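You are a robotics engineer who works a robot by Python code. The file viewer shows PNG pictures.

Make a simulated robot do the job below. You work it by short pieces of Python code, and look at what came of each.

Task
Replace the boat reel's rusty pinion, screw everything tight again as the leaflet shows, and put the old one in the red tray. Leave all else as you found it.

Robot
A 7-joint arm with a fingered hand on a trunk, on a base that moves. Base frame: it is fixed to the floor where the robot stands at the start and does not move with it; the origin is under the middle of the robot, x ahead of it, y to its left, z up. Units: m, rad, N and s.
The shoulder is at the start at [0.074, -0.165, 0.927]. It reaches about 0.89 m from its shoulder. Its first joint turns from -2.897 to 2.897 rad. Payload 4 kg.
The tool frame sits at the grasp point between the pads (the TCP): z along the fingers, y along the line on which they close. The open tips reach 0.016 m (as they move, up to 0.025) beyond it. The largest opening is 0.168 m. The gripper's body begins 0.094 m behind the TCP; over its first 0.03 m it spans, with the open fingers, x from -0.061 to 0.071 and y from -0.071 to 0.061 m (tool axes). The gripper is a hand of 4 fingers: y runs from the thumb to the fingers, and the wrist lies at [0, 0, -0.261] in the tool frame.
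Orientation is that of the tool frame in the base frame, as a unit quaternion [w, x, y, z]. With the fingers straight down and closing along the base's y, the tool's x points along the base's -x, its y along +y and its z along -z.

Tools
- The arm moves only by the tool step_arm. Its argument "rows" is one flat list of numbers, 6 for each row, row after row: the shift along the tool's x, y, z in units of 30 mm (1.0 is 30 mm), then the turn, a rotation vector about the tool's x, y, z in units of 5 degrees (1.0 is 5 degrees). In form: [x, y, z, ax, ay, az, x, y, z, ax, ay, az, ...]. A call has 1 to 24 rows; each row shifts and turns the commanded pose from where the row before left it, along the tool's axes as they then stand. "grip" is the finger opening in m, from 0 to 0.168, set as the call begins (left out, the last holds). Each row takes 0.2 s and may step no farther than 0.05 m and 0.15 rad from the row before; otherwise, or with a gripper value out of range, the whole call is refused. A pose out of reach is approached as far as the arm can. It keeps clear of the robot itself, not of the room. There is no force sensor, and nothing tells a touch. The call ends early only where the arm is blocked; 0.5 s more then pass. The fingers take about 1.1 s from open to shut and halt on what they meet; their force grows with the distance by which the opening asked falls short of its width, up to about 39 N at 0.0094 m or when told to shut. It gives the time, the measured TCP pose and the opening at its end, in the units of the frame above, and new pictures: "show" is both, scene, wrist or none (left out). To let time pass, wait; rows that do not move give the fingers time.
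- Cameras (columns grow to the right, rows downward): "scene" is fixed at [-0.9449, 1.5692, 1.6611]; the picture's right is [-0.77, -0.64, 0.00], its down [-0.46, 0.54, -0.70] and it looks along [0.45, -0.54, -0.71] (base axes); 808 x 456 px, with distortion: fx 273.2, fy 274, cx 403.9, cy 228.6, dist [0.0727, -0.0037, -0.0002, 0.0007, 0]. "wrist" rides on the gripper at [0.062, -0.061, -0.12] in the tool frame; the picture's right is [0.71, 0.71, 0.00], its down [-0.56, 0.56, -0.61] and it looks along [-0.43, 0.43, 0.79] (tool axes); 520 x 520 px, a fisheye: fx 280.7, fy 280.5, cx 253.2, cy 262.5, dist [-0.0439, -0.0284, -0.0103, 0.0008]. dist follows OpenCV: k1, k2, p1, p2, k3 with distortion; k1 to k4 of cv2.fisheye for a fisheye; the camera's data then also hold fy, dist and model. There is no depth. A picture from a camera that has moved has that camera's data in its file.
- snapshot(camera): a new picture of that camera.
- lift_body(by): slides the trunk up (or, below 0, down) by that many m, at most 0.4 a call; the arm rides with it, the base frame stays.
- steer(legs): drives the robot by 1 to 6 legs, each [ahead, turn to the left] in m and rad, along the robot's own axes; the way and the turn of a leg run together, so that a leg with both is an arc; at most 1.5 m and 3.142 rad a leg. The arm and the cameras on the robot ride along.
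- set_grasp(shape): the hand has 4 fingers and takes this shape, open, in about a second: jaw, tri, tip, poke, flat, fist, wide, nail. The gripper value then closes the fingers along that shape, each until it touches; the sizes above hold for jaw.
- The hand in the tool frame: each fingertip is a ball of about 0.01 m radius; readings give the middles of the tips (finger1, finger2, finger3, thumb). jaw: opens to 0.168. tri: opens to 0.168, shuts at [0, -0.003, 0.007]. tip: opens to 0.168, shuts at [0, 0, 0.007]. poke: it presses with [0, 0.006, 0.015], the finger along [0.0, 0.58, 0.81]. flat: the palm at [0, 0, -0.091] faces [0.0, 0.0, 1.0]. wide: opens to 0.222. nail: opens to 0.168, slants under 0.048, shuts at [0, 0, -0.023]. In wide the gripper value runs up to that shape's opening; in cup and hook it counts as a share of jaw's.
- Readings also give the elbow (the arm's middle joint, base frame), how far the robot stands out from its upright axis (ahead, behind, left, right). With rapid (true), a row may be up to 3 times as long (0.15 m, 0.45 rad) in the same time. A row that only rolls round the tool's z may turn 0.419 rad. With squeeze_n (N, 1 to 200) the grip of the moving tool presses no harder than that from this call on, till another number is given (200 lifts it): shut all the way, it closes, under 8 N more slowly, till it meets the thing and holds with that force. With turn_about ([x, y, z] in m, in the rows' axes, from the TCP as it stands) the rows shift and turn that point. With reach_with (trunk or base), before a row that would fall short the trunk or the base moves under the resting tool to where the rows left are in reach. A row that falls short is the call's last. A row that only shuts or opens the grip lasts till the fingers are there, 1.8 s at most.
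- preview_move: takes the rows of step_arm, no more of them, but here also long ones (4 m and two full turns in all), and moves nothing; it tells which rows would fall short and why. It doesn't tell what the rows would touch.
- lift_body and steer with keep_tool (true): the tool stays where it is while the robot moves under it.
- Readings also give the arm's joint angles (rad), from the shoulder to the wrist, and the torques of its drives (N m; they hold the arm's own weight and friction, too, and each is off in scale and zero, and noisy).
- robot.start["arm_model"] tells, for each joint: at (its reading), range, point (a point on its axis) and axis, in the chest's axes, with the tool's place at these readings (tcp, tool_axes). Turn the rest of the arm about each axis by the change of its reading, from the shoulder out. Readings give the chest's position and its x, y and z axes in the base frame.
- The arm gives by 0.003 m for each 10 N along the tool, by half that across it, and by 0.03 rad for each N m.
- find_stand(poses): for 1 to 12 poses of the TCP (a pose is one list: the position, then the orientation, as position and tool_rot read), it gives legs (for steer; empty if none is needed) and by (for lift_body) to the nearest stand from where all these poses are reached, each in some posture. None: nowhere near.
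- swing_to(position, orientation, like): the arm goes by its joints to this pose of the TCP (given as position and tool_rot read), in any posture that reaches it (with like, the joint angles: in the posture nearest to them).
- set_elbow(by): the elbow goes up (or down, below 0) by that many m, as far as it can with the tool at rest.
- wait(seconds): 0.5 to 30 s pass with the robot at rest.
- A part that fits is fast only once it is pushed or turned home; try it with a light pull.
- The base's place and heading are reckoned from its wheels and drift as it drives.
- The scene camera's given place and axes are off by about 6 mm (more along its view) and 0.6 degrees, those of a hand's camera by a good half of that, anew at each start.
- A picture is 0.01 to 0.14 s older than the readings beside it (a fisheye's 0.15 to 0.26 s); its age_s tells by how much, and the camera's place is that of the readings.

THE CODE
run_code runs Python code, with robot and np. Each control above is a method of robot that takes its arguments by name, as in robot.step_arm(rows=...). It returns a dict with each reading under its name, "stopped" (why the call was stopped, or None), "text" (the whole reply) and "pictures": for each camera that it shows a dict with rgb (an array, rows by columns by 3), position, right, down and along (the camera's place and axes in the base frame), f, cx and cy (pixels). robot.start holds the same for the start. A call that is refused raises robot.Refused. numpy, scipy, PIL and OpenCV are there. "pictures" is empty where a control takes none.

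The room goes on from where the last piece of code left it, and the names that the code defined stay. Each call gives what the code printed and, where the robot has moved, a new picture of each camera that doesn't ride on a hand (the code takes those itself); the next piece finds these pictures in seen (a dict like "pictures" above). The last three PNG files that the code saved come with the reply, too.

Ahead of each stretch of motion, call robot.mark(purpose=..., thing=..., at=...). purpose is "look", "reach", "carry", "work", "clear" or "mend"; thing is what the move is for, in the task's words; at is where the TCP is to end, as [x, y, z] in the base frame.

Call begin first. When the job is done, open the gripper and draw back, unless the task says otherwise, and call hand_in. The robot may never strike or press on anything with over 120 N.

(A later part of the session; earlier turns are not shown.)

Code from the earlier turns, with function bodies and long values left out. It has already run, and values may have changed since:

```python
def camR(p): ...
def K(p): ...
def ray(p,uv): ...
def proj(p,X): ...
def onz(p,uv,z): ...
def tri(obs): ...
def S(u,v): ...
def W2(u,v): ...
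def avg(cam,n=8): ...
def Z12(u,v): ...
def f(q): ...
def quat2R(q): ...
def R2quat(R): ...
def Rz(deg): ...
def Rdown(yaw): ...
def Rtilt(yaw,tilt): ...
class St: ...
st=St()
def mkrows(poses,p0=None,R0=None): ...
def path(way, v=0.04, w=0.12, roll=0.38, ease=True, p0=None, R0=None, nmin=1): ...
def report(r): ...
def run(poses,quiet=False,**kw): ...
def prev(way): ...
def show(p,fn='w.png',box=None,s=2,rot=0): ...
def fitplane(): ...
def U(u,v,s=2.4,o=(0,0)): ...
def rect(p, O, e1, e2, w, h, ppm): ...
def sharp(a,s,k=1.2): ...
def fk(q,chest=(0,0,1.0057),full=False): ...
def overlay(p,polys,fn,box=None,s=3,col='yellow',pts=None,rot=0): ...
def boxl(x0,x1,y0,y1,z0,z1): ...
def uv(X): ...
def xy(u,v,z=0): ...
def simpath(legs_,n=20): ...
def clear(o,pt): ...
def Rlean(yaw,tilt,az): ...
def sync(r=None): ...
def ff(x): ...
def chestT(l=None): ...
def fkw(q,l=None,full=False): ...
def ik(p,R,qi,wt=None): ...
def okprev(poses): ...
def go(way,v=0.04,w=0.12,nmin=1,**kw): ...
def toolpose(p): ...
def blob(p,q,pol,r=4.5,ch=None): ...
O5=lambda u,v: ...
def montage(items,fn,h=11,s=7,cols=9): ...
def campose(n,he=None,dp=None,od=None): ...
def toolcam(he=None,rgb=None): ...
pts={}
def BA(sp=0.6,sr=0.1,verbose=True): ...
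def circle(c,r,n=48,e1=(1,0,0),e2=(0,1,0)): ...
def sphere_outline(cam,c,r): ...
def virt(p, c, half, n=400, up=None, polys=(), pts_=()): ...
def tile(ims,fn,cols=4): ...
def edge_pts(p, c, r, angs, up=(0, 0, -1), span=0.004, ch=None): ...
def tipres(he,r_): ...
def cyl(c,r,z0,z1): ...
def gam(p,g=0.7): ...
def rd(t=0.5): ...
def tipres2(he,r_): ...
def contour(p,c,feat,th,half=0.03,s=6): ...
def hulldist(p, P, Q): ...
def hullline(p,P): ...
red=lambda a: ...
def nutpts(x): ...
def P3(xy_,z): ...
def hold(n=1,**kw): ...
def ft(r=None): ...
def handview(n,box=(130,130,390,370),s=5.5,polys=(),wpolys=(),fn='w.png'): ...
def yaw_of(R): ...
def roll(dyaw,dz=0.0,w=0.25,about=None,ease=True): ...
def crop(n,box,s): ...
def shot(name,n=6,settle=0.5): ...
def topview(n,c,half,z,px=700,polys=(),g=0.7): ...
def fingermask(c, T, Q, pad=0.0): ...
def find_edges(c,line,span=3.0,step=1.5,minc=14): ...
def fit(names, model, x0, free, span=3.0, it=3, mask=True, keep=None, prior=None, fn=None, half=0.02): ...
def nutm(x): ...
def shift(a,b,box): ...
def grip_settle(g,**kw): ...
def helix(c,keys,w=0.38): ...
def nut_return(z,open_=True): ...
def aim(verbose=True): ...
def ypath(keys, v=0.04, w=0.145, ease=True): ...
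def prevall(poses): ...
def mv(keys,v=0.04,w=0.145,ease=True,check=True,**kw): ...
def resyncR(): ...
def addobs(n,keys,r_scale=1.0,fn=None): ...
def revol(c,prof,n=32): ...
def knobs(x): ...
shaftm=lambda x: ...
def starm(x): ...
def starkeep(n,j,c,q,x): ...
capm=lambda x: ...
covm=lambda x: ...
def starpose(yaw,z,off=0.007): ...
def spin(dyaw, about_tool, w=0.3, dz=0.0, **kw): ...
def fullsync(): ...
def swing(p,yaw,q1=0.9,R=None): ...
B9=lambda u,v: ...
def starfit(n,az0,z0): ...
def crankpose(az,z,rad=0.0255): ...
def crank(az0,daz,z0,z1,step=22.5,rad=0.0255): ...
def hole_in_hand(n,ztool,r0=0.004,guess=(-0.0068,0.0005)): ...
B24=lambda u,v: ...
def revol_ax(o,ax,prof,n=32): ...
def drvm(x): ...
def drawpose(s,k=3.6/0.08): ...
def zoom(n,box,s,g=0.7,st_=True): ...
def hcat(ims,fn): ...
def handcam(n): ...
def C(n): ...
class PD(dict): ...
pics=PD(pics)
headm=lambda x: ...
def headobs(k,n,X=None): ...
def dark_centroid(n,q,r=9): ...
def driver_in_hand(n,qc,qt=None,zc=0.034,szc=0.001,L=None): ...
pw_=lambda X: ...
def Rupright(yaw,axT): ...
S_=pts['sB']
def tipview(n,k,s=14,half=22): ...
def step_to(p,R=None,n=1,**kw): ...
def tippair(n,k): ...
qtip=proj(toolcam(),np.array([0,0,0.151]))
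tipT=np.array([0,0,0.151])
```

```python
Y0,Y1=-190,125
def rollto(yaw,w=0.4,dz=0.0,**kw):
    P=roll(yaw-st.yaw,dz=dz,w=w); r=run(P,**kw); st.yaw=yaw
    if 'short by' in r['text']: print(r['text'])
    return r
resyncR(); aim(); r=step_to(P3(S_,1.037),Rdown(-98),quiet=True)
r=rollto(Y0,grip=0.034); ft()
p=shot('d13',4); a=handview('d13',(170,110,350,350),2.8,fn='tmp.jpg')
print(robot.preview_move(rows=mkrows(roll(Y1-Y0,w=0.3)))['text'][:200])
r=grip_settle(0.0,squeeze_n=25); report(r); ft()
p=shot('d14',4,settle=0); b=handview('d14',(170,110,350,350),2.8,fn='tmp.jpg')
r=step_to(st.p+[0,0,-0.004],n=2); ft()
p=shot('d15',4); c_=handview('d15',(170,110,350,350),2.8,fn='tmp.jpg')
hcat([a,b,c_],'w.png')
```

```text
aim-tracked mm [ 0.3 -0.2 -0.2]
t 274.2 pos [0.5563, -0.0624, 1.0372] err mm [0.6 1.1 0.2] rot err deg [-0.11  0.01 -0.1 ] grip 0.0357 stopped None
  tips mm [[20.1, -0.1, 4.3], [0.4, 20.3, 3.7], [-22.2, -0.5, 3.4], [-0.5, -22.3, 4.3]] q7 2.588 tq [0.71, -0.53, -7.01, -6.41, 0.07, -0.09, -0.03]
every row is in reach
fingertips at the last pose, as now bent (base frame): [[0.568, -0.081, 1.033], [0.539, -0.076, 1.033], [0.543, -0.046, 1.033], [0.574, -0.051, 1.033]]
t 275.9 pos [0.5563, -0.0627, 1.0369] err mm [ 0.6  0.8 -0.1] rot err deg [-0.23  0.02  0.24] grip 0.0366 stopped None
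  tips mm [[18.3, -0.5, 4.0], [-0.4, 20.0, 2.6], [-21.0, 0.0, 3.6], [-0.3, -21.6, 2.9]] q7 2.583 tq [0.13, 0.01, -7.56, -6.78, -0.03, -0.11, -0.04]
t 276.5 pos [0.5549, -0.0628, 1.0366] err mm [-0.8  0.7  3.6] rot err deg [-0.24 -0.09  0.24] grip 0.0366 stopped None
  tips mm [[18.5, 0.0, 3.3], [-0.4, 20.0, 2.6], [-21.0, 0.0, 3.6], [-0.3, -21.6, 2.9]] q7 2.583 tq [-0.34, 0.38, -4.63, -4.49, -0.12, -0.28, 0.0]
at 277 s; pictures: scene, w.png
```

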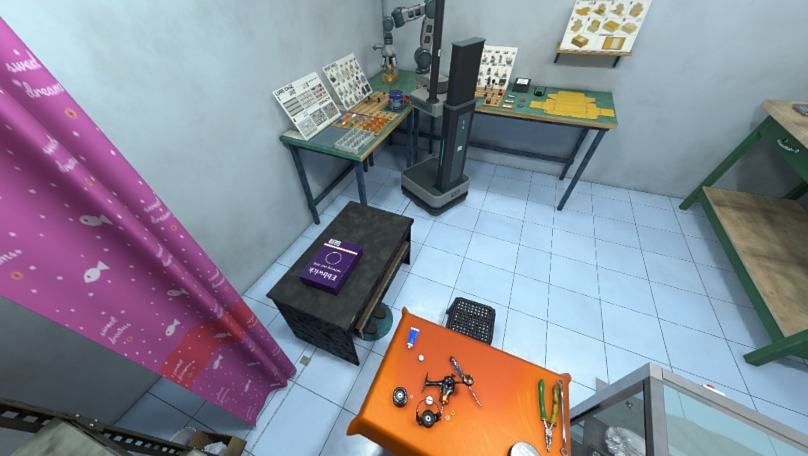

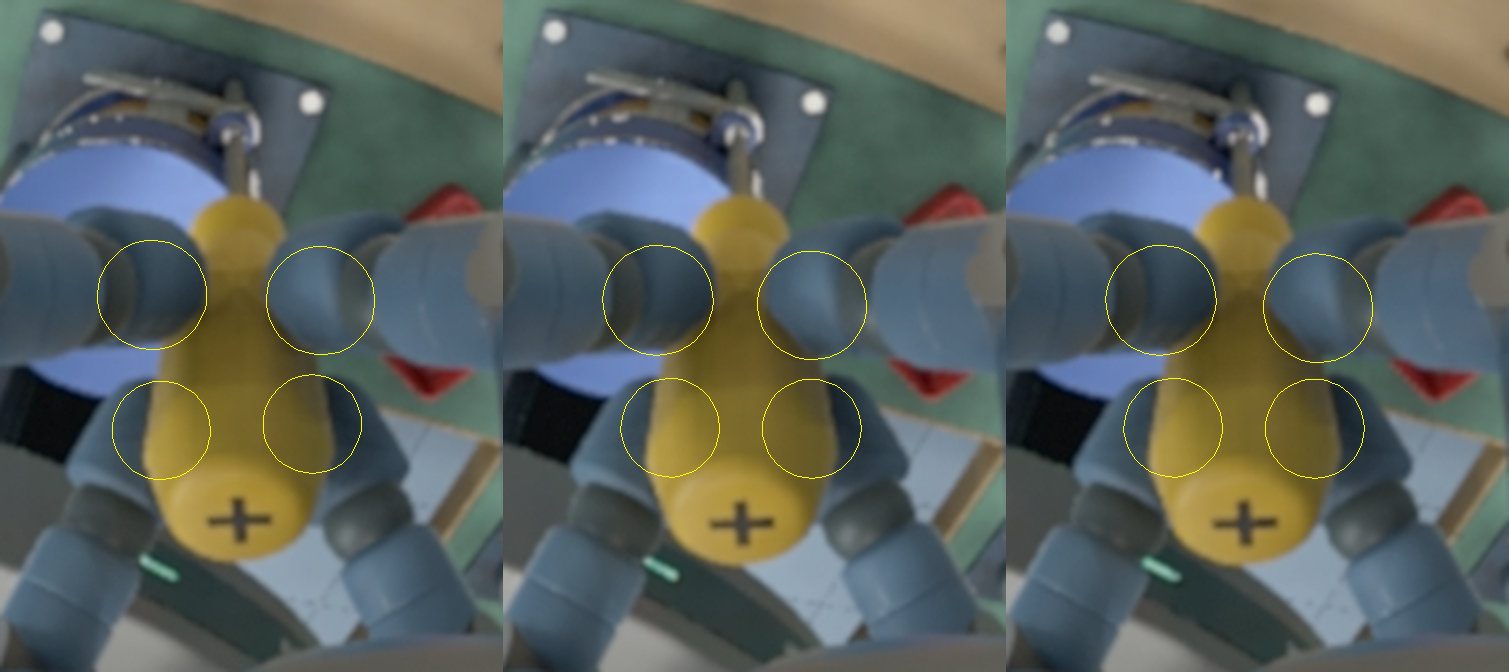

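```python
import inspect
p=robot.snapshot(camera='wrist')
from PIL import Image
im=Image.fromarray(p['pictures']['wrist']['rgb']).resize((1040,1040),Image.LANCZOS); im.save('w.png')
print(qtip,tipT)
```

```text
[254.1529 159.7157] [0.    0.    0.151]
at 277 s; pictures: w.png
```

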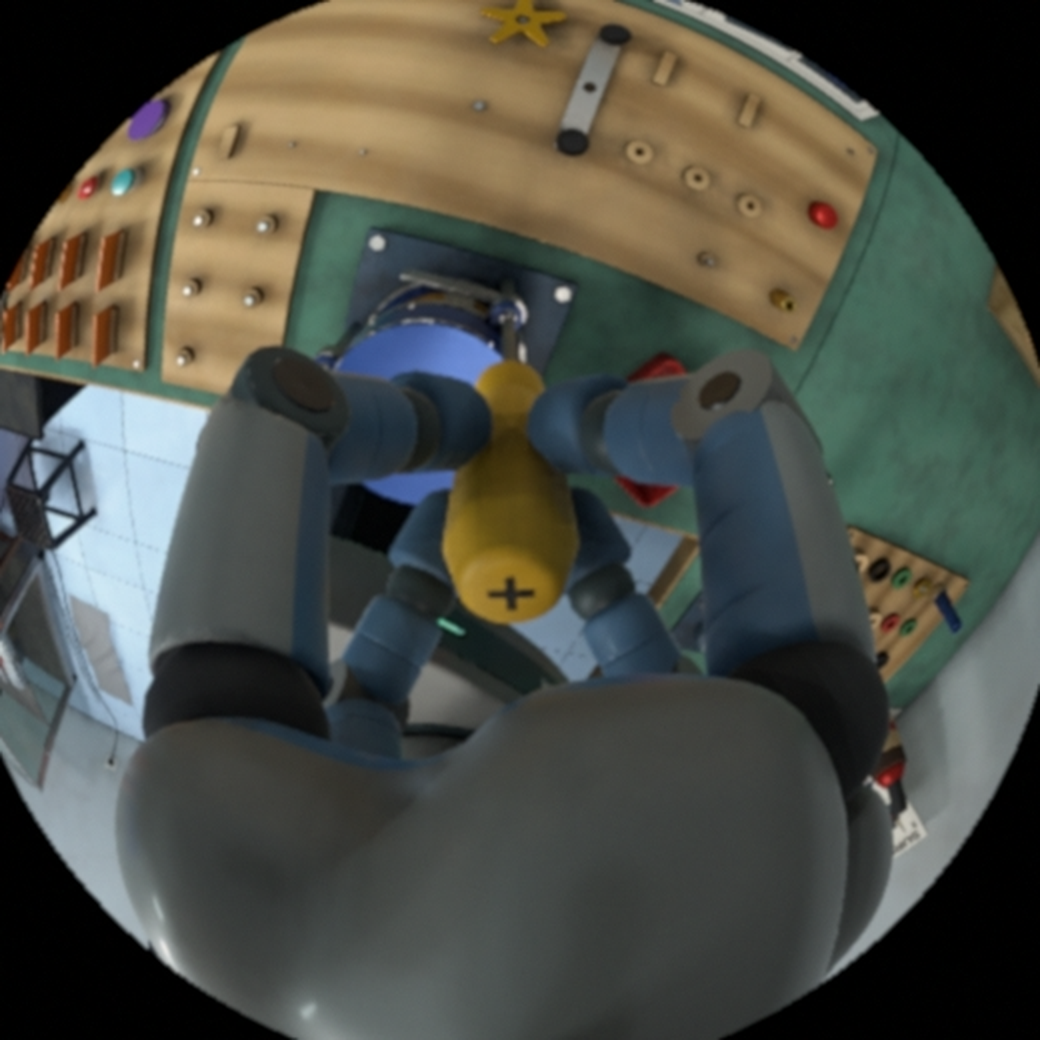

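```python
shot('d16',settle=0)
robot.mark(purpose='work',thing='back cover screw',at=[0.5557,-0.0635,1.033])
r=rollto(125,w=0.3); ft(r)
shot('d17'); ft()
a=zoom('d16',(200,120,310,330),4.5); b=zoom('d17',(200,120,310,330),4.5)
hcat([a,b,tipview('d16','sB'),tipview('d17','sB')],'w.png')
```

```text
t 281.5 pos [0.5553, -0.063, 1.037] err mm [-0.4  0.5  4. ] rot err deg [0.05 0.1  0.13] grip 0.0372 stopped None
  tips mm [[18.5, 0.0, 3.3], [-0.4, 20.0, 2.6], [-21.0, 0.0, 3.6], [-0.3, -21.6, 2.9]] q7 -2.841 tq [0.66, -0.33, -7.59, -4.22, -0.05, -0.13, 0.03]
  tips mm [[18.5, 0.0, 3.3], [-0.4, 20.0, 2.6], [-21.0, 0.0, 3.6], [-0.3, -21.6, 2.9]] q7 -2.84 tq [0.2, 0.14, -7.5, -4.57, 0.03, -0.06, -0.03]
at 282 s; pictures: scene
```

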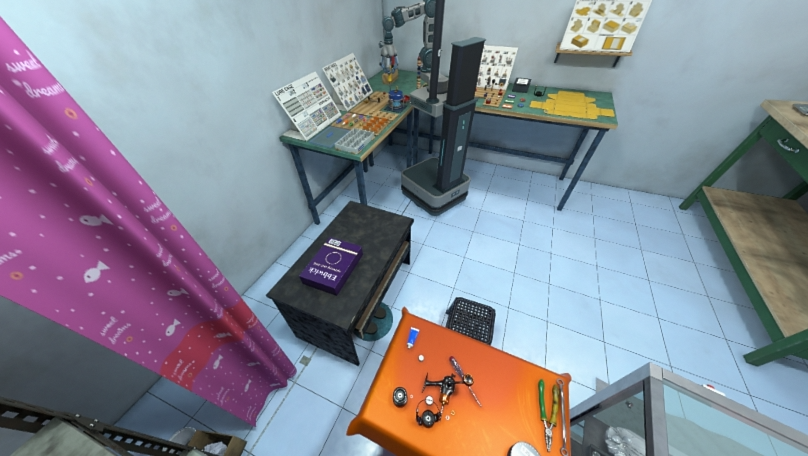

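```python
a=zoom('d16',(200,120,310,330),3.6); b=zoom('d17',(200,120,310,330),3.6)
hcat([a,b,tipview('d16','sB',s=12),tipview('d17','sB',s=12)],'w.png')
print(shift('d16','d17',(235,280,275,312)))
```

```text
[ 0.   -0.27]
at 282 s; pictures: w.png
```

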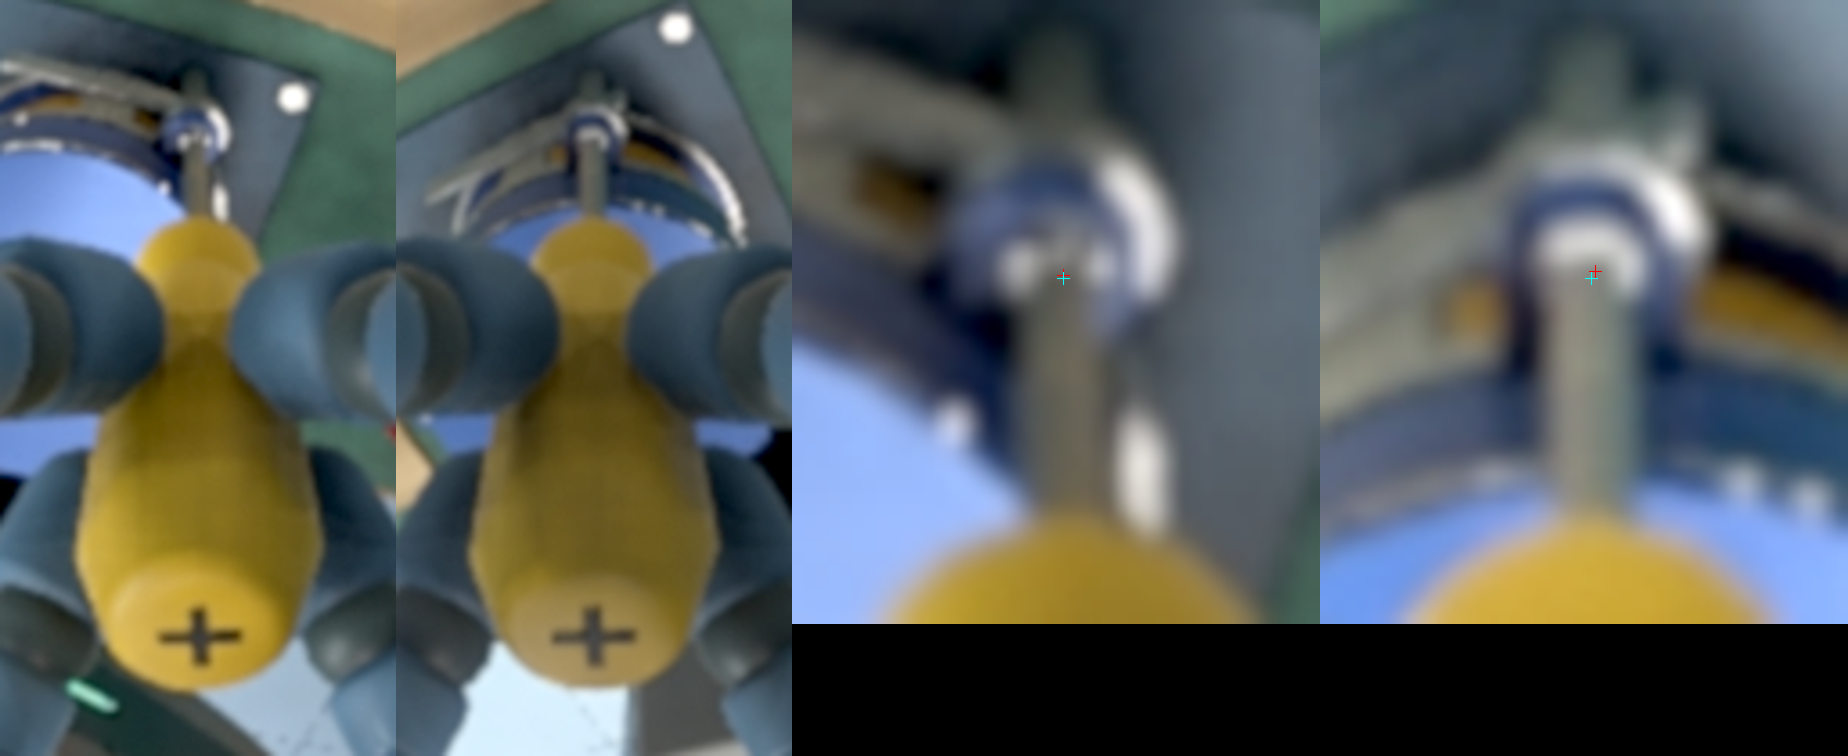

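```python
def press_to(z,**kw): 
    aim(False); return step_to(P3(st.p[:2],z),quiet=True,**kw)
r=press_to(1.037); r=hold(grip=0.040,quiet=True); ft(r); print(r['clock'],r['grip_width'])
r=rollto(-190,w=0.4); ft(r)
shot('d18'); ft()
a=zoom('d17',(200,120,310,330),3.6); b=zoom('d18',(200,120,310,330),3.6)
hcat([a,b,tipview('d18','sB',s=12)],'w.png')
```

```text
tips mm [[21.6, 0.5, 3.6], [-0.3, 21.5, 4.6], [-23.4, 0.3, 4.5], [-0.5, -22.6, 4.1]] q7 -2.84 tq [-0.22, 0.41, -9.84, -6.31, 0.02, -0.04, 0.01]
283.4 0.0382
t 286.8 pos [0.5554, -0.0639, 1.037] err mm [-0.3 -0.4  0. ] rot err deg [ 0.02  0.23 -0.21] grip 0.0388 stopped None
  tips mm [[20.8, -0.3, 3.9], [0.3, 21.6, 3.6], [-23.4, 0.3, 4.5], [-0.5, -22.6, 4.1]] q7 2.595 tq [0.15, -0.4, -7.04, -6.17, 0.05, -0.05, -0.04]
  tips mm [[20.8, 0.4, 3.5], [0.3, 21.6, 3.6], [-23.4, 0.3, 4.5], [0.4, -22.4, 3.3]] q7 2.592 tq [0.17, -0.02, -7.03, -6.52, 0.05, -0.07, -0.02]
at 287 s; pictures: scene, w.png
```

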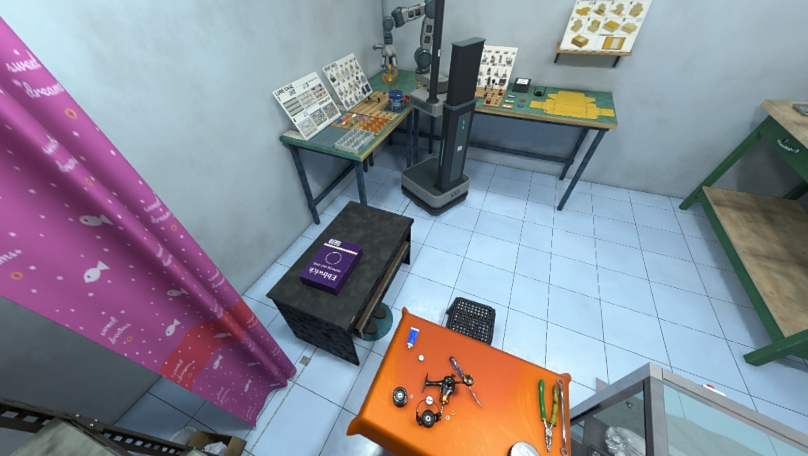

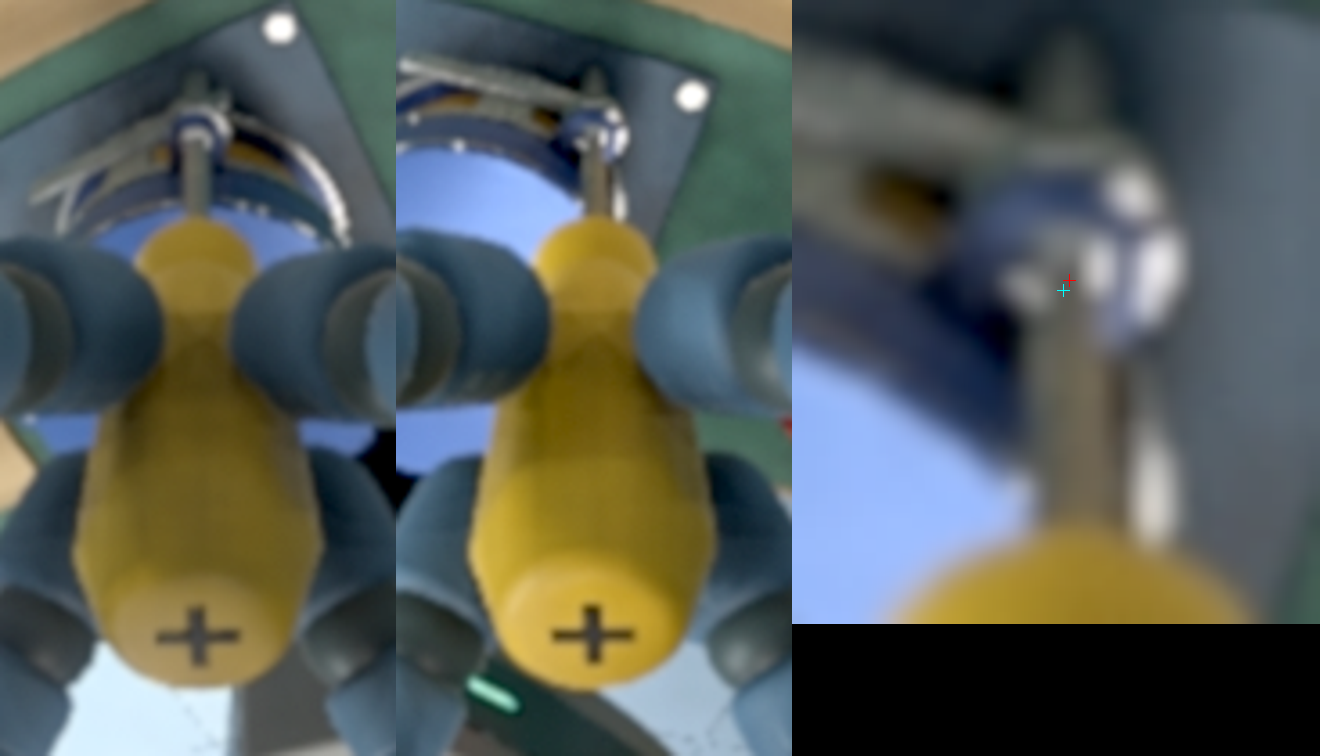

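```python
for n in pics:
    l=pics[n].get('last')
    if l and n[0] in 'ds':
        f=np.array(l['fingertips']); print(n,l['shape'],l['grip_width'],np.round(np.hypot(f[:,0],f[:,1])*1000,1),np.round(f[:,2]*1000,1),l['position'])
tile([zoom(n,(200,120,310,330),2.4) for n in ['d10','d11','d12','d13','d14','d15','d16']],'w.png',cols=7)
```

```text
start jaw 0.1678 [92.8 92.9 92.8 93.3] [6.9 7.  6.9 7.4] [0.3102, -0.23, 1.0429]
s1 tip 0.1289 [123.6  74.6 124.2  74.4] [-13.1   7.1 -12.3   7.4] [0.5012, -0.0811, 0.9808]
s2 tip 0.0745 [123.6  47.  124.2  46.9] [-13.1   6.8 -12.3   6.7] [0.5019, -0.0794, 0.9403]
s3 tip 0.04 [97.8 29.8 98.1 23.1] [4.5 6.2 5.3 4.2] [0.5019, -0.0826, 0.9393]
s4 tip 0.0277 [98.  12.6 97.1 20. ] [5.2 1.6 4.5 3.8] [0.5055, -0.0744, 0.9425]
s5 tip 0.0184 [115.6  19.2 115.4  19.1] [-6.6  6.  -6.6  7.5] [0.5026, -0.0724, 0.9384]
s6 tip 0.0184 [97.8 19.4 96.5 17.1] [5.2 7.4 4.1 5. ] [0.5005, -0.0788, 0.9382]
s7 tip 0.0502 [123.9  35.1 124.4  34.8] [-12.2   6.9 -11.6   6.9] [0.4958, -0.0778, 0.9373]
s8 tip 0.0238 [96.9 14.2 97.5 24. ] [4.9 7.5 4.8 3.5] [0.4981, -0.0727, 0.9415]
s9 tip 0.0217 [96.9 12.1 97.5 23.6] [4.9 7.2 4.8 5.1] [0.5005, -0.0879, 0.9431]
s10 tip 0.1199 [124.8  67.2 123.8  70.5] [-11.6   7.  -11.5   6.7] [0.5777, -0.0234, 0.9408]
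s11 tip 0.1204 [124.8  68.4 123.8  70.5] [-11.6   7.3 -11.5   6.7] [0.5752, -0.0251, 0.9436]
s12 tip 0.1207 [124.8  68.4 123.8  70.5] [-11.6   7.3 -11.5   6.7] [0.5774, -0.0234, 0.9446]
s13 tip 0.0226 [102.5  19.  106.2  19.4] [1.6 5.9 1.6 6. ] [0.5021, -0.0866, 0.9385]
s14 tip 0.0225 [ 98.1  19.  109.1  19. ] [5.8 5.9 0.2 5.7] [0.5, -0.0871, 0.9783]
s15 tip 0.0225 [ 98.1  19.  110.1  19. ] [ 5.8  5.9 -1.3  5.7] [0.713, 0.0428, 0.8372]
s16 tip 0.021 [ 98.1  19.  110.1  19. ] [ 5.8  7.3 -1.3  5.7] [0.7122, 0.0443, 0.8272]
s17 tip 0.0404 [124.1  31.1 123.7  30. ] [-12.4   7.1 -11.8   8.2] [0.7107, 0.044, 0.8267]
d1 jaw 0.1678 [93.6 92.7 92.6 94.4] [7.  7.  6.5 7.1] [0.8492, -0.386, 1.0412]
d2 jaw 0.0683 [43.  43.4 43.9 43.1] [5.9 5.8 5.8 6.7] [0.9146, -0.4381, 1.0271]
d3 jaw 0.0242 [19.9 23.7 22.8 18.4] [6.3 6.1 6.7 6.1] [0.9109, -0.4367, 0.9597]
d4 jaw 0.025 [19.9 23.7 22.8 17.2] [6.3 6.1 6.7 6.7] [0.9006, -0.4344, 1.0399]
d5 jaw 0.025 [19.9 23.7 22.8 16.4] [6.3 6.1 6.7 4.1] [0.6003, -0.1013, 1.0692]
d6 jaw 0.025 [19.9 23.7 22.8 16.4] [6.3 6.1 6.7 4.1] [0.566, -0.0545, 1.0472]
d7 jaw 0.0247 [15.  22.5 18.3 12.3] [3.9 5.4 4.2 2.7] [0.5595, -0.0591, 1.0355]
d8 jaw 0.0241 [15.  26.1 15.6  9.5] [3.9 6.9 2.3 2. ] [0.5618, -0.0578, 1.0454]
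d9 jaw 0.0227 [15.  26.1 15.6  9.5] [3.9 6.9 2.3 2. ] [0.5603, -0.0525, 1.0408]
d10 jaw 0.0227 [13.7 25.4 15.6  8.1] [3.1 5.8 3.1 2.2] [0.5595, -0.0522, 1.0345]
d11 jaw 0.0226 [13.7 24.9 15.5  9.1] [3.1 6.3 2.7 2.3] [0.5457, -0.0597, 1.0333]
d12 jaw 0.041 [28.3 29.8 28.6 29. ] [6.7 6.9 6.5 5.9] [0.5554, -0.065, 1.0382]
d13 jaw 0.037 [20.3 20.3 22.2 22.3] [4.5 3.7 3.4 4.3] [0.5563, -0.0627, 1.0369]
d14 jaw 0.0366 [18.3 20.  21.  21.6] [4.  2.6 3.6 2.9] [0.5563, -0.0627, 1.0369]
d15 jaw 0.0366 [18.5 20.  21.  21.6] [3.3 2.6 3.6 2.9] [0.5549, -0.0628, 1.0366]
d16 jaw 0.0366 [18.5 20.  21.  21.6] [3.3 2.6 3.6 2.9] [0.5549, -0.0628, 1.0366]
d17 jaw 0.0372 [18.5 20.  21.  21.6] [3.3 2.6 3.6 2.9] [0.5552, -0.0629, 1.0369]
d18 jaw 0.0401 [20.8 21.6 23.4 22.4] [3.5 3.6 4.5 3.3] [0.5553, -0.0636, 1.0368]
at 287 s; pictures: w.png
```

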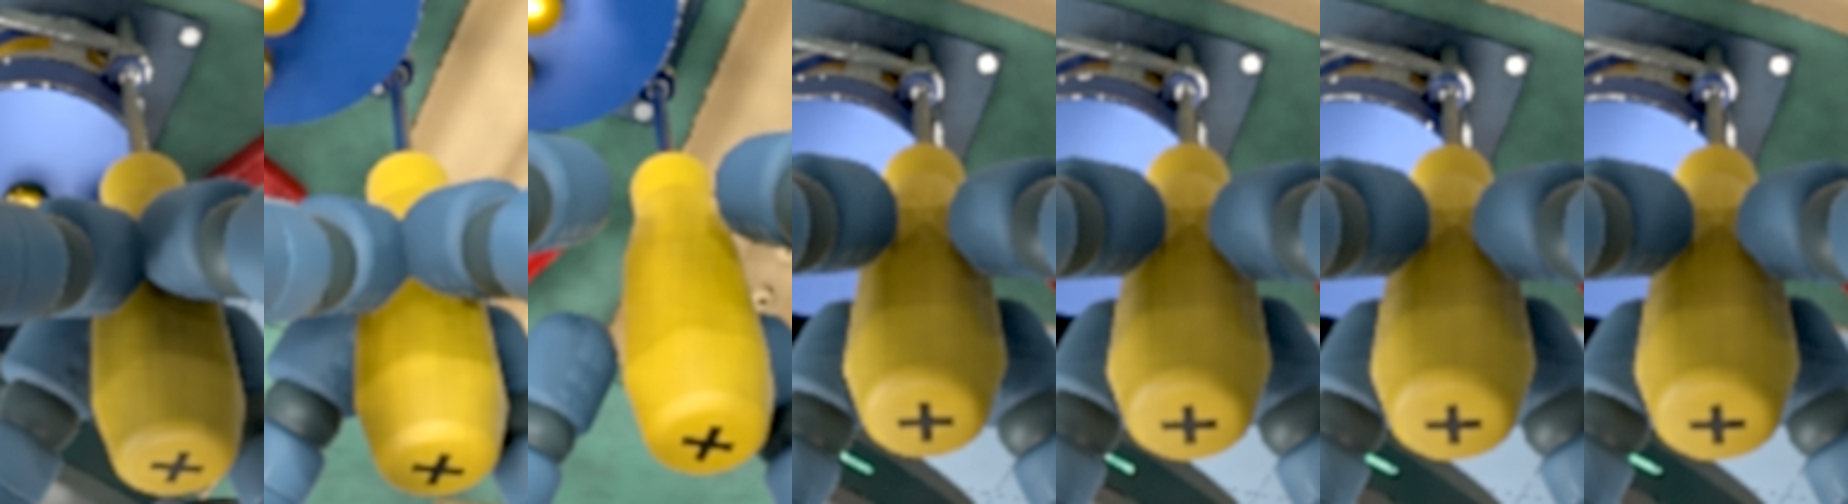

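```python
r=hold(grip=0.0,squeeze_n=25,quiet=True); ft(r)
r=press_to(1.034); print(r['position'])
r=rollto(125,w=0.36); ft(r)
r=press_to(1.0415,grip=0.040); r=hold(grip=0.040,quiet=True); ft(r); print(r['clock'],r['grip_width'],r['position'])
shot('d19'); ft(); print(st.last['grip_width'])
hcat([zoom('d18',(200,120,310,330),3.6),zoom('d19',(200,120,310,330),3.6),tipview('d19','sB',s=12)],'w.png')
```

```text
tips mm [[18.8, 0.1, 3.5], [0.1, 21.0, 3.1], [-21.5, 0.7, 3.6], [0.2, -20.6, 3.0]] q7 2.592 tq [-0.44, 0.25, -7.22, -6.96, -0.03, -0.11, -0.02]
[0.5561, -0.0619, 1.036]
t 292.5 pos [0.5566, -0.0619, 1.0358] err mm [0.9 1.6 1.8] rot err deg [-0.1   0.05  0.08] grip 0.0379 stopped None
  tips mm [[18.8, 0.1, 3.5], [0.1, 21.0, 3.1], [-21.5, 0.7, 3.6], [0.2, -20.6, 3.0]] q7 -2.841 tq [0.2, 0.19, -7.95, -5.4, 0.1, -0.04, -0.07]
  tips mm [[21.4, -0.2, 4.1], [0.8, 22.6, 4.7], [-23.5, -0.6, 4.3], [-0.6, -22.5, 2.4]] q7 -2.843 tq [0.29, 0.02, -10.54, -6.6, -0.03, -0.04, 0.0]
293.8 0.0409 [0.5565, -0.0655, 1.0424]
  tips mm [[21.4, -0.2, 4.1], [-0.6, 21.6, 3.4], [-23.5, -0.6, 4.3], [-0.6, -22.5, 2.4]] q7 -2.843 tq [0.0, 0.01, -10.68, -6.6, 0.01, -0.06, 0.01]
0.04
at 294 s; pictures: scene, w.png
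```

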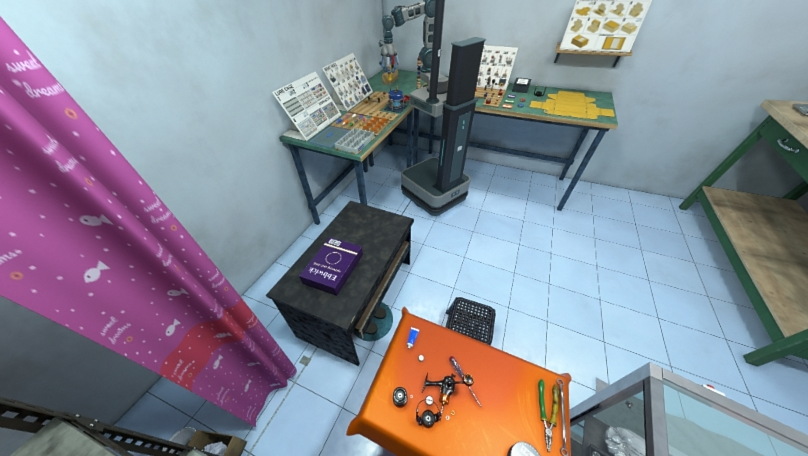

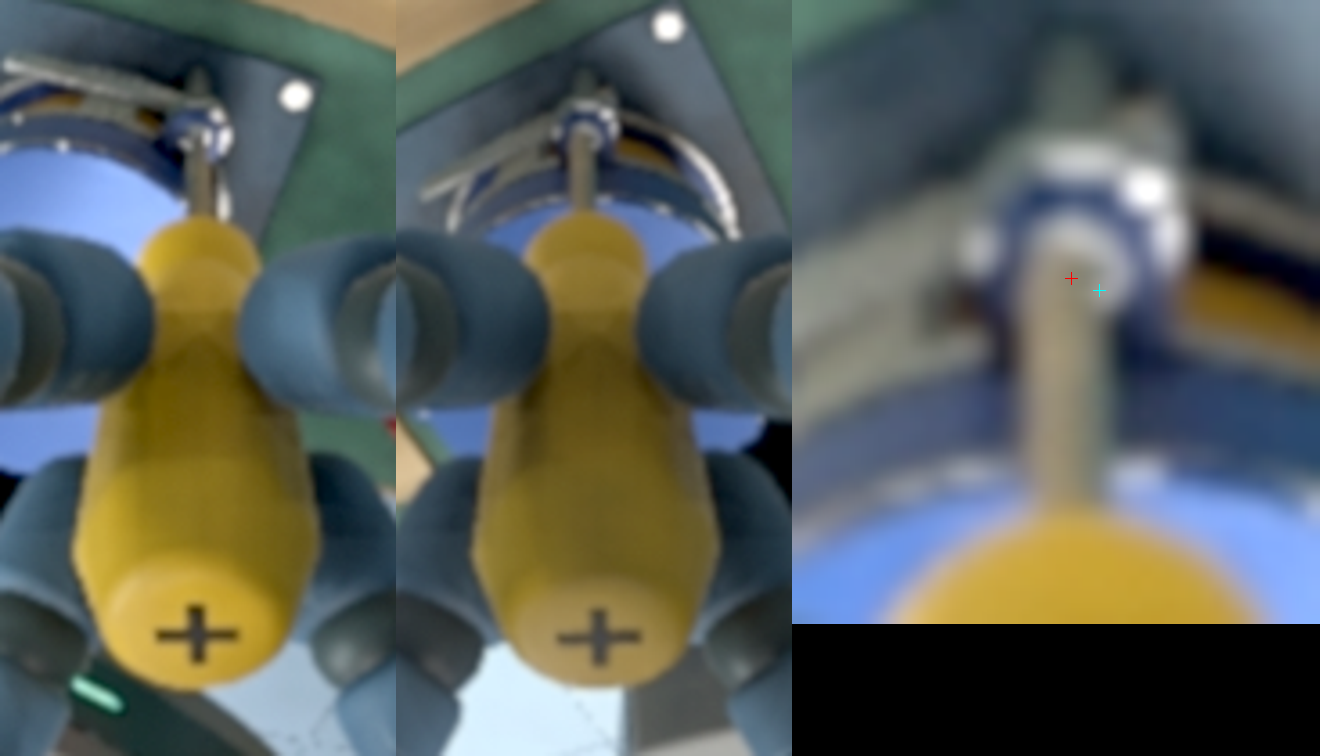

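```python
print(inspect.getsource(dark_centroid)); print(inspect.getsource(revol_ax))
ims=[]
for n in ['d11','d12','d13','d19']:
    ims.append(handview(n,box=(170,130,340,340),s=2.8,fn='x.png'))
print(type(ims[0]))
try: hcat(ims,'w.png')
except Exception as e: print(e)
for n,qc in (('d12',(265,308)),('d13',(255,296)),('d17',(255,296)),('d19',(256,297))):
    try: driver_in_hand(n,qc,zc=-0.038,szc=0.003,L=0.189)
    except Exception as e: print(n,e)
```

```text
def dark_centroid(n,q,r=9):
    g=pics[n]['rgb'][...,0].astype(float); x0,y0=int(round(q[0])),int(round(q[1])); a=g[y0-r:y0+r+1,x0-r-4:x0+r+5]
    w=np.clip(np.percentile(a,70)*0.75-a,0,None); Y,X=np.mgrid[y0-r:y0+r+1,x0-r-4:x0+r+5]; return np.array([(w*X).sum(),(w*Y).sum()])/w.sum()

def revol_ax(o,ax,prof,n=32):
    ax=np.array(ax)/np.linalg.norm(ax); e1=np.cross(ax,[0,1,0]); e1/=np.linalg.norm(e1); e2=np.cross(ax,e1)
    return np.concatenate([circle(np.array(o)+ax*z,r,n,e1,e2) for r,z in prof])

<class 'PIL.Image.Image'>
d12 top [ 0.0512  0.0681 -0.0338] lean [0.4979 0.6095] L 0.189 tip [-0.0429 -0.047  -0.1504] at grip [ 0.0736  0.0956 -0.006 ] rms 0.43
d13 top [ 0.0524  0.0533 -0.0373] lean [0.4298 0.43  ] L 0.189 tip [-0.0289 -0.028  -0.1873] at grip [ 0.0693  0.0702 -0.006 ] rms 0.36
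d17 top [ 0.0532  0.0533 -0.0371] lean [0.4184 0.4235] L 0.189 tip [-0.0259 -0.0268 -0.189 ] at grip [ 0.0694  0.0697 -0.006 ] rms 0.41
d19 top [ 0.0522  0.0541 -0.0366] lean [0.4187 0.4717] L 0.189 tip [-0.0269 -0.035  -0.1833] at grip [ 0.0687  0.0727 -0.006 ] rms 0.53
at 294 s; pictures: x.png, w.png
```

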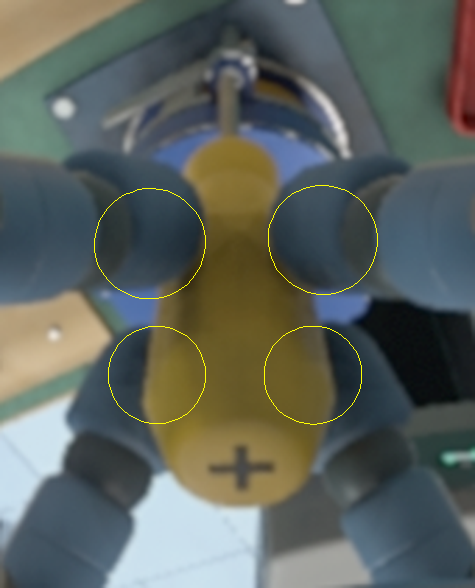

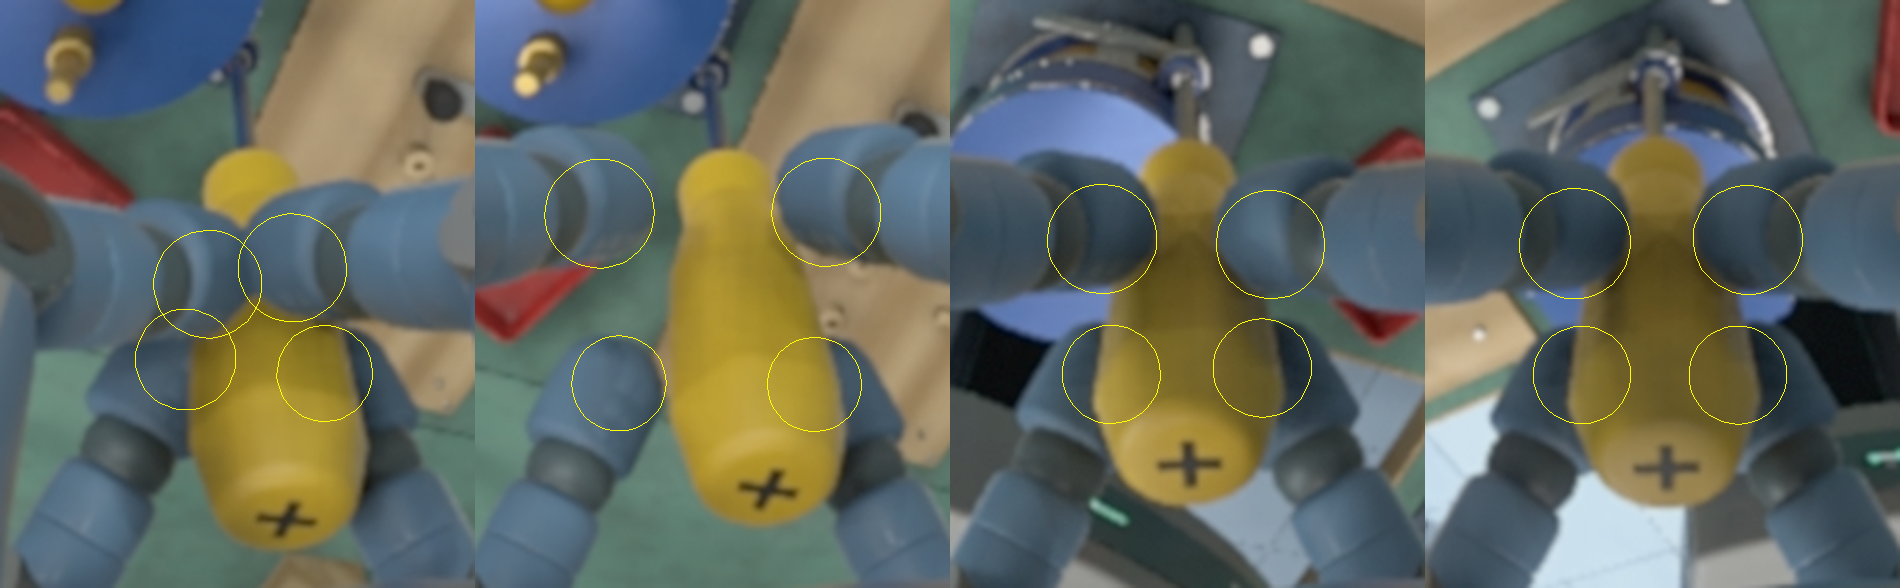

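```python
for n,qc,qt in (('d12',(275,305),(254.5,158.5)),('d13',(255,296),None),('d17',(255,296),None),('d18',(255,296),None),('d19',(256,297),None)):
    try: 
        top,ax,L=driver_in_hand(n,qc,qt=qt,zc=0.038,szc=0.001,L=0.189)
        f=np.array(pics[n]['last']['fingertips'])*[-1,1,-1]
        d=f-top; d-=np.outer(d@ax,ax); print('   tip-axis dist',np.round(np.linalg.norm(d,axis=1)*1000,1))
    except Exception as e: print(n,e)
print(proj(C('d12'),pts['sB']))
```

```text
d12 top [-0.0036  0.0073  0.0405] lean [-0.0065  0.0486] L 0.1887 tip [-0.0023 -0.0019 -0.148 ] at grip [-0.0033  0.005  -0.006 ] rms 0.61
   tip-axis dist [25.5 25.  32.2 34.2]
d13 top [ 0.0001 -0.0003  0.038 ] lean [0.0174 0.0082] L 0.189 tip [-0.0032 -0.0019 -0.151 ] at grip [-0.0007 -0.0007 -0.006 ] rms 0.25
   tip-axis dist [19.7 21.  22.9 21.6]
d17 top [ 0.0006 -0.0003  0.038 ] lean [0.0082 0.0068] L 0.189 tip [-0.001  -0.0016 -0.151 ] at grip [ 0.0002 -0.0006 -0.006 ] rms 0.32
   tip-axis dist [18.7 20.6 20.8 21. ]
d18 top [ 0.0006 -0.0006  0.038 ] lean [0.0215 0.0025] L 0.189 tip [-0.0035 -0.0011 -0.151 ] at grip [-0.0004 -0.0007 -0.006 ] rms 0.31
   tip-axis dist [20.5 22.3 23.8 21.7]
d19 top [0.0003 0.0004 0.038 ] lean [0.0063 0.0347] L 0.189 tip [-0.0009 -0.0062 -0.1509] at grip [-0.     -0.0011 -0.006 ] rms 0.4
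   tip-axis dist [21.4 22.6 23.5 21.5]
[254.4523 157.9915]
at 294 s; pictures: none, as the robot has not moved
```

```python
shot('d20',n=12,settle=0)
hcat([zoom(n,(236,142,270,182),17,g=1.0) for n in ('d17','d19','d20')],'w.png')
for n in ('d17','d20'):
    g=pics[n]['rgb'].astype(float)
    print(n); print(np.round(g[150:168,245:262,0]).astype(int))
```

```text
d17
[[ 21  30  40  46  50  56  64  67  69  70  77  85  88  85  78  73  72]
 [ 31  38  44  45  45  51  58  59  58  58  64  73  82  93 101  99  82]
 [ 41  45  44  41  38  38  39  38  36  35  38  44  57  81 112 127 112]
 [ 47  45  40  35  30  28  26  26  26  26  25  24  31  58  99 132 137]
 [ 50  45  38  30  25  26  31  36  41  42  40  34  28  39  71 116 143]
 [ 51  46  38  26  24  35  51  64  70  72  70  60  46  37  52  97 134]
 [ 49  46  37  26  29  51  75  92  98 101  99  89  70  50  46  74 109]
 [ 46  42  34  27  36  61  87 104 107 107 106 102  91  69  48  53  75]
 [ 40  37  32  27  38  60  81  92  90  85  85  94 101  83  52  41  50]
 [ 36  33  28  25  34  49  64  71  69  63  63  80  97  83  51  35  40]
 [ 41  36  27  21  27  42  55  62  62  59  58  70  84  70  44  32  36]
 [ 50  42  28  18  22  38  54  62  63  59  56  59  62  51  34  29  32]
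 [ 56  46  30  17  17  33  50  62  64  59  55  50  44  33  25  25  29]
 [ 58  48  32  16  14  28  48  62  64  60  55  48  38  27  20  21  26]
 [ 59  47  31  14  12  28  48  63  65  61  56  49  39  26  18  17  22]
 [ 57  44  27  12  11  28  49  64  65  62  57  50  39  26  15  12  16]
 [ 50  39  22   8  11  29  50  64  66  62  58  50  40  24  12   6   9]
 [ 38  29  17   8  12  30  50  64  66  63  58  51  39  25  12   6   6]]
d20
[[ 38  43  43  42  48  62  75  81  83  81  80  90 111 120 105  73  45]
 [ 43  43  39  33  30  35  43  47  48  48  57  90 132 154 138  96  57]
 [ 43  39  33  25  19  21  27  31  30  29  39  74 118 143 133  98  60]
 [ 43  35  28  24  25  34  44  48  43  35  34  49  76  95 103  95  66]
 [ 49  36  28  31  43  57  70  74  68  56  45  39  44  62  95 112  83]
 [ 62  44  32  40  57  73  86  92  88  77  63  48  40  57  97 118  87]
 [ 71  48  35  45  62  75  84  90  90  87  77  60  45  54  88 105  78]
 [ 65  43  35  47  63  72  75  75  76  80  80  70  52  49  72  84  63]
 [ 48  32  34  50  65  71  70  65  63  69  77  74  56  43  54  63  50]
 [ 28  25  36  54  67  72  70  64  63  70  76  70  51  37  40  46  45]
 [ 20  24  38  56  69  72  70  65  66  74  72  58  40  31  33  40  45]
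 [ 19  23  38  56  69  73  70  66  63  63  56  40  27  25  30  37  45]
 [ 19  19  34  54  69  74  72  66  60  50  37  22  17  21  26  35  44]
 [ 24  18  30  51  69  75  73  68  59  46  29  14  13  17  23  32  42]
 [ 31  20  29  51  70  76  74  69  60  46  27  12  11  14  18  26  35]
 [ 28  18  28  51  70  77  76  70  61  46  27  12   9  12  13  16  23]
 [ 21  16  28  50  69  77  76  70  60  46  28  13  10  12  12  13  16]
 [ 19  19  31  50  68  75  73  67  58  45  30  17  14  15  15  16  18]]
at 294 s; pictures: w.png
```

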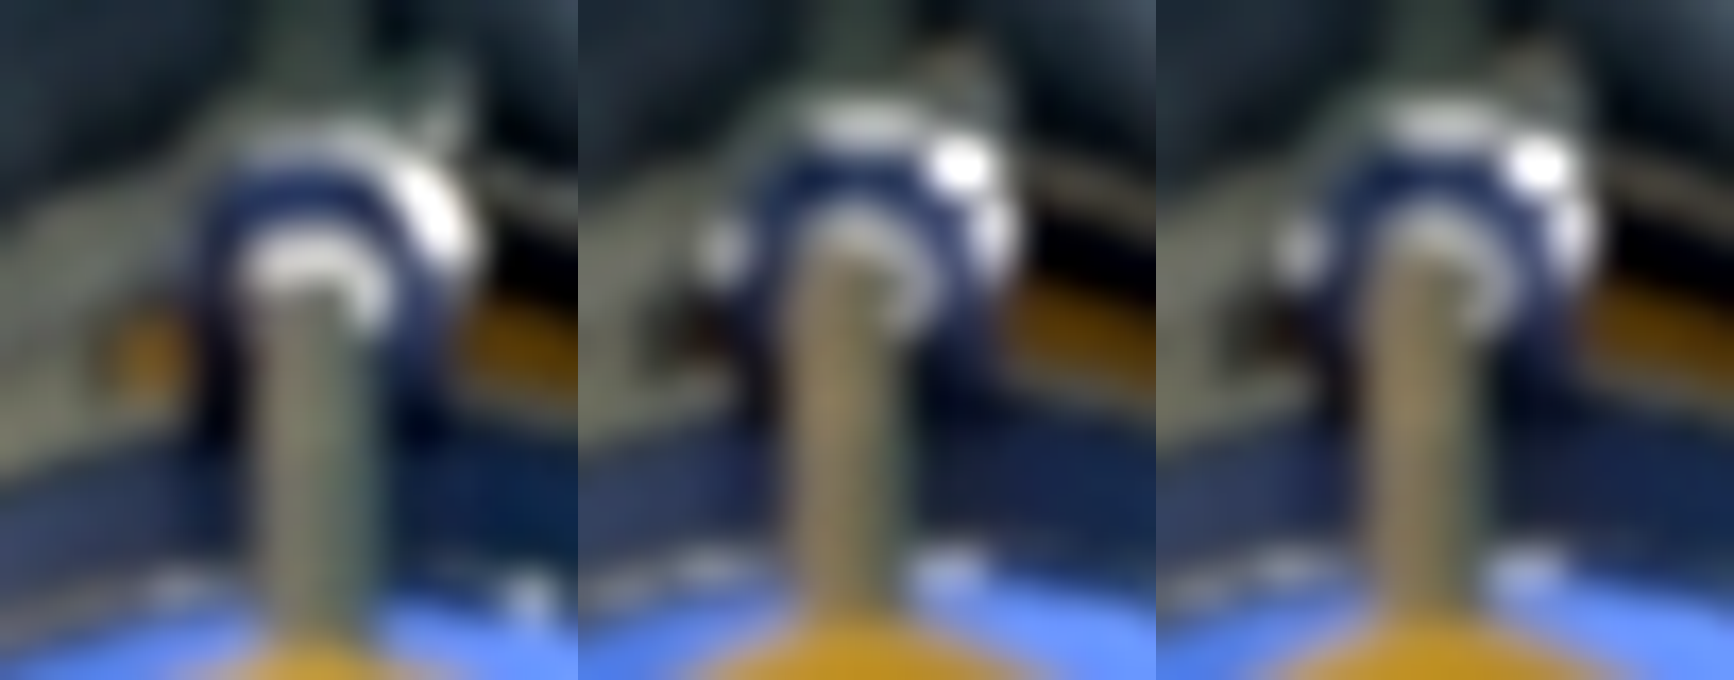

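```python
robot.mark(purpose='mend',thing='screwdriver bit back into the back screw',at=[0.5557,-0.0675,1.036])
aim()
r=step_to(np.array([0.5557,-0.0672,1.0398]),n=3)
shot('d21',n=8); ft(); print(st.last['position'])
hcat([zoom(n,(236,142,270,182),17,g=1.0) for n in ('d17','d20','d21')],'w.png')
```

```text
aim-tracked mm [ 0.7 -0.6 -0.7]
t 295.5 pos [0.5557, -0.0691, 1.0398] err mm [ 0.  -1.9  0. ] rot err deg [-0.2   0.11 -0.03] grip 0.0402 stopped None
  tips mm [[21.0, 0.8, 3.4], [0.1, 20.8, 3.2], [-23.5, -0.6, 4.3], [-0.6, -22.5, 2.4]] q7 -2.848 tq [0.17, 0.06, -10.6, -6.57, -0.04, -0.06, 0.0]
[0.5558, -0.069, 1.0398]
at 296 s; pictures: scene, w.png
```

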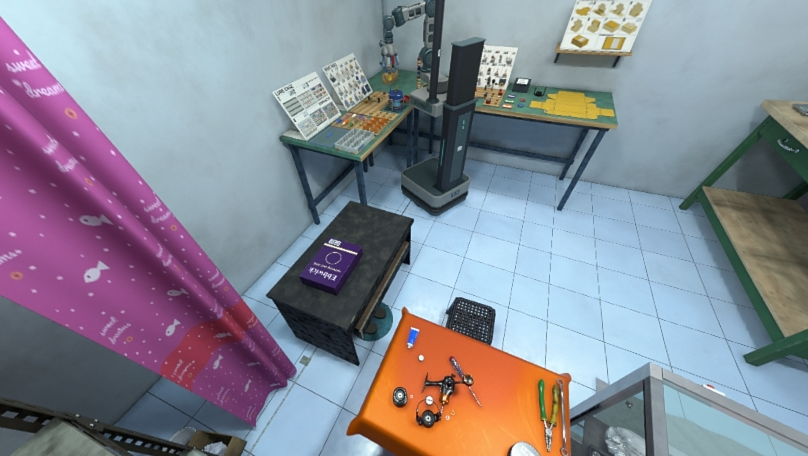

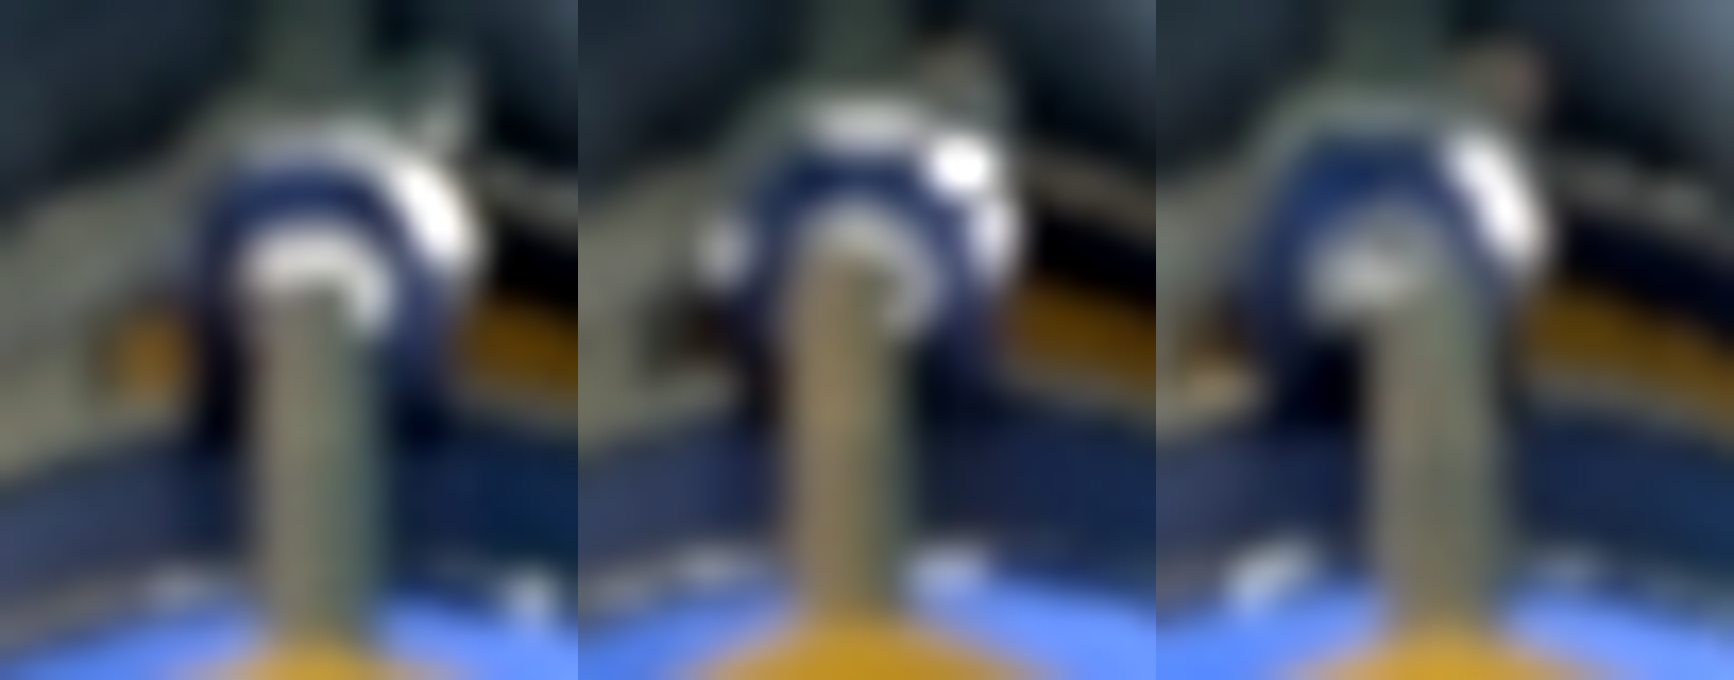

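```python
r=step_to(np.array([0.5558,-0.0660,1.0400]),n=3)
shot('d22',n=8); ft(); print(st.last['position'],st.last['joint angles'])
hcat([zoom(n,(236,142,270,182),17,g=1.0) for n in ('d17','d21','d22')],'w.png')
```

```text
t 297.3 pos [0.5561, -0.067, 1.0403] err mm [ 0.3 -1.   0.3] rot err deg [-0.2   0.11 -0.03] grip 0.039 stopped None
  tips mm [[20.3, -0.1, 4.0], [0.1, 20.8, 3.2], [-23.5, -0.6, 4.3], [0.0, -21.7, 2.7]] q7 -2.847 tq [0.1, 0.1, -10.31, -6.65, -0.05, -0.03, -0.01]
[0.5561, -0.067, 1.0402] [0.265, -1.365, -0.12, 2.056, 0.003, 1.21, -2.847]
at 298 s; pictures: scene, w.png
```

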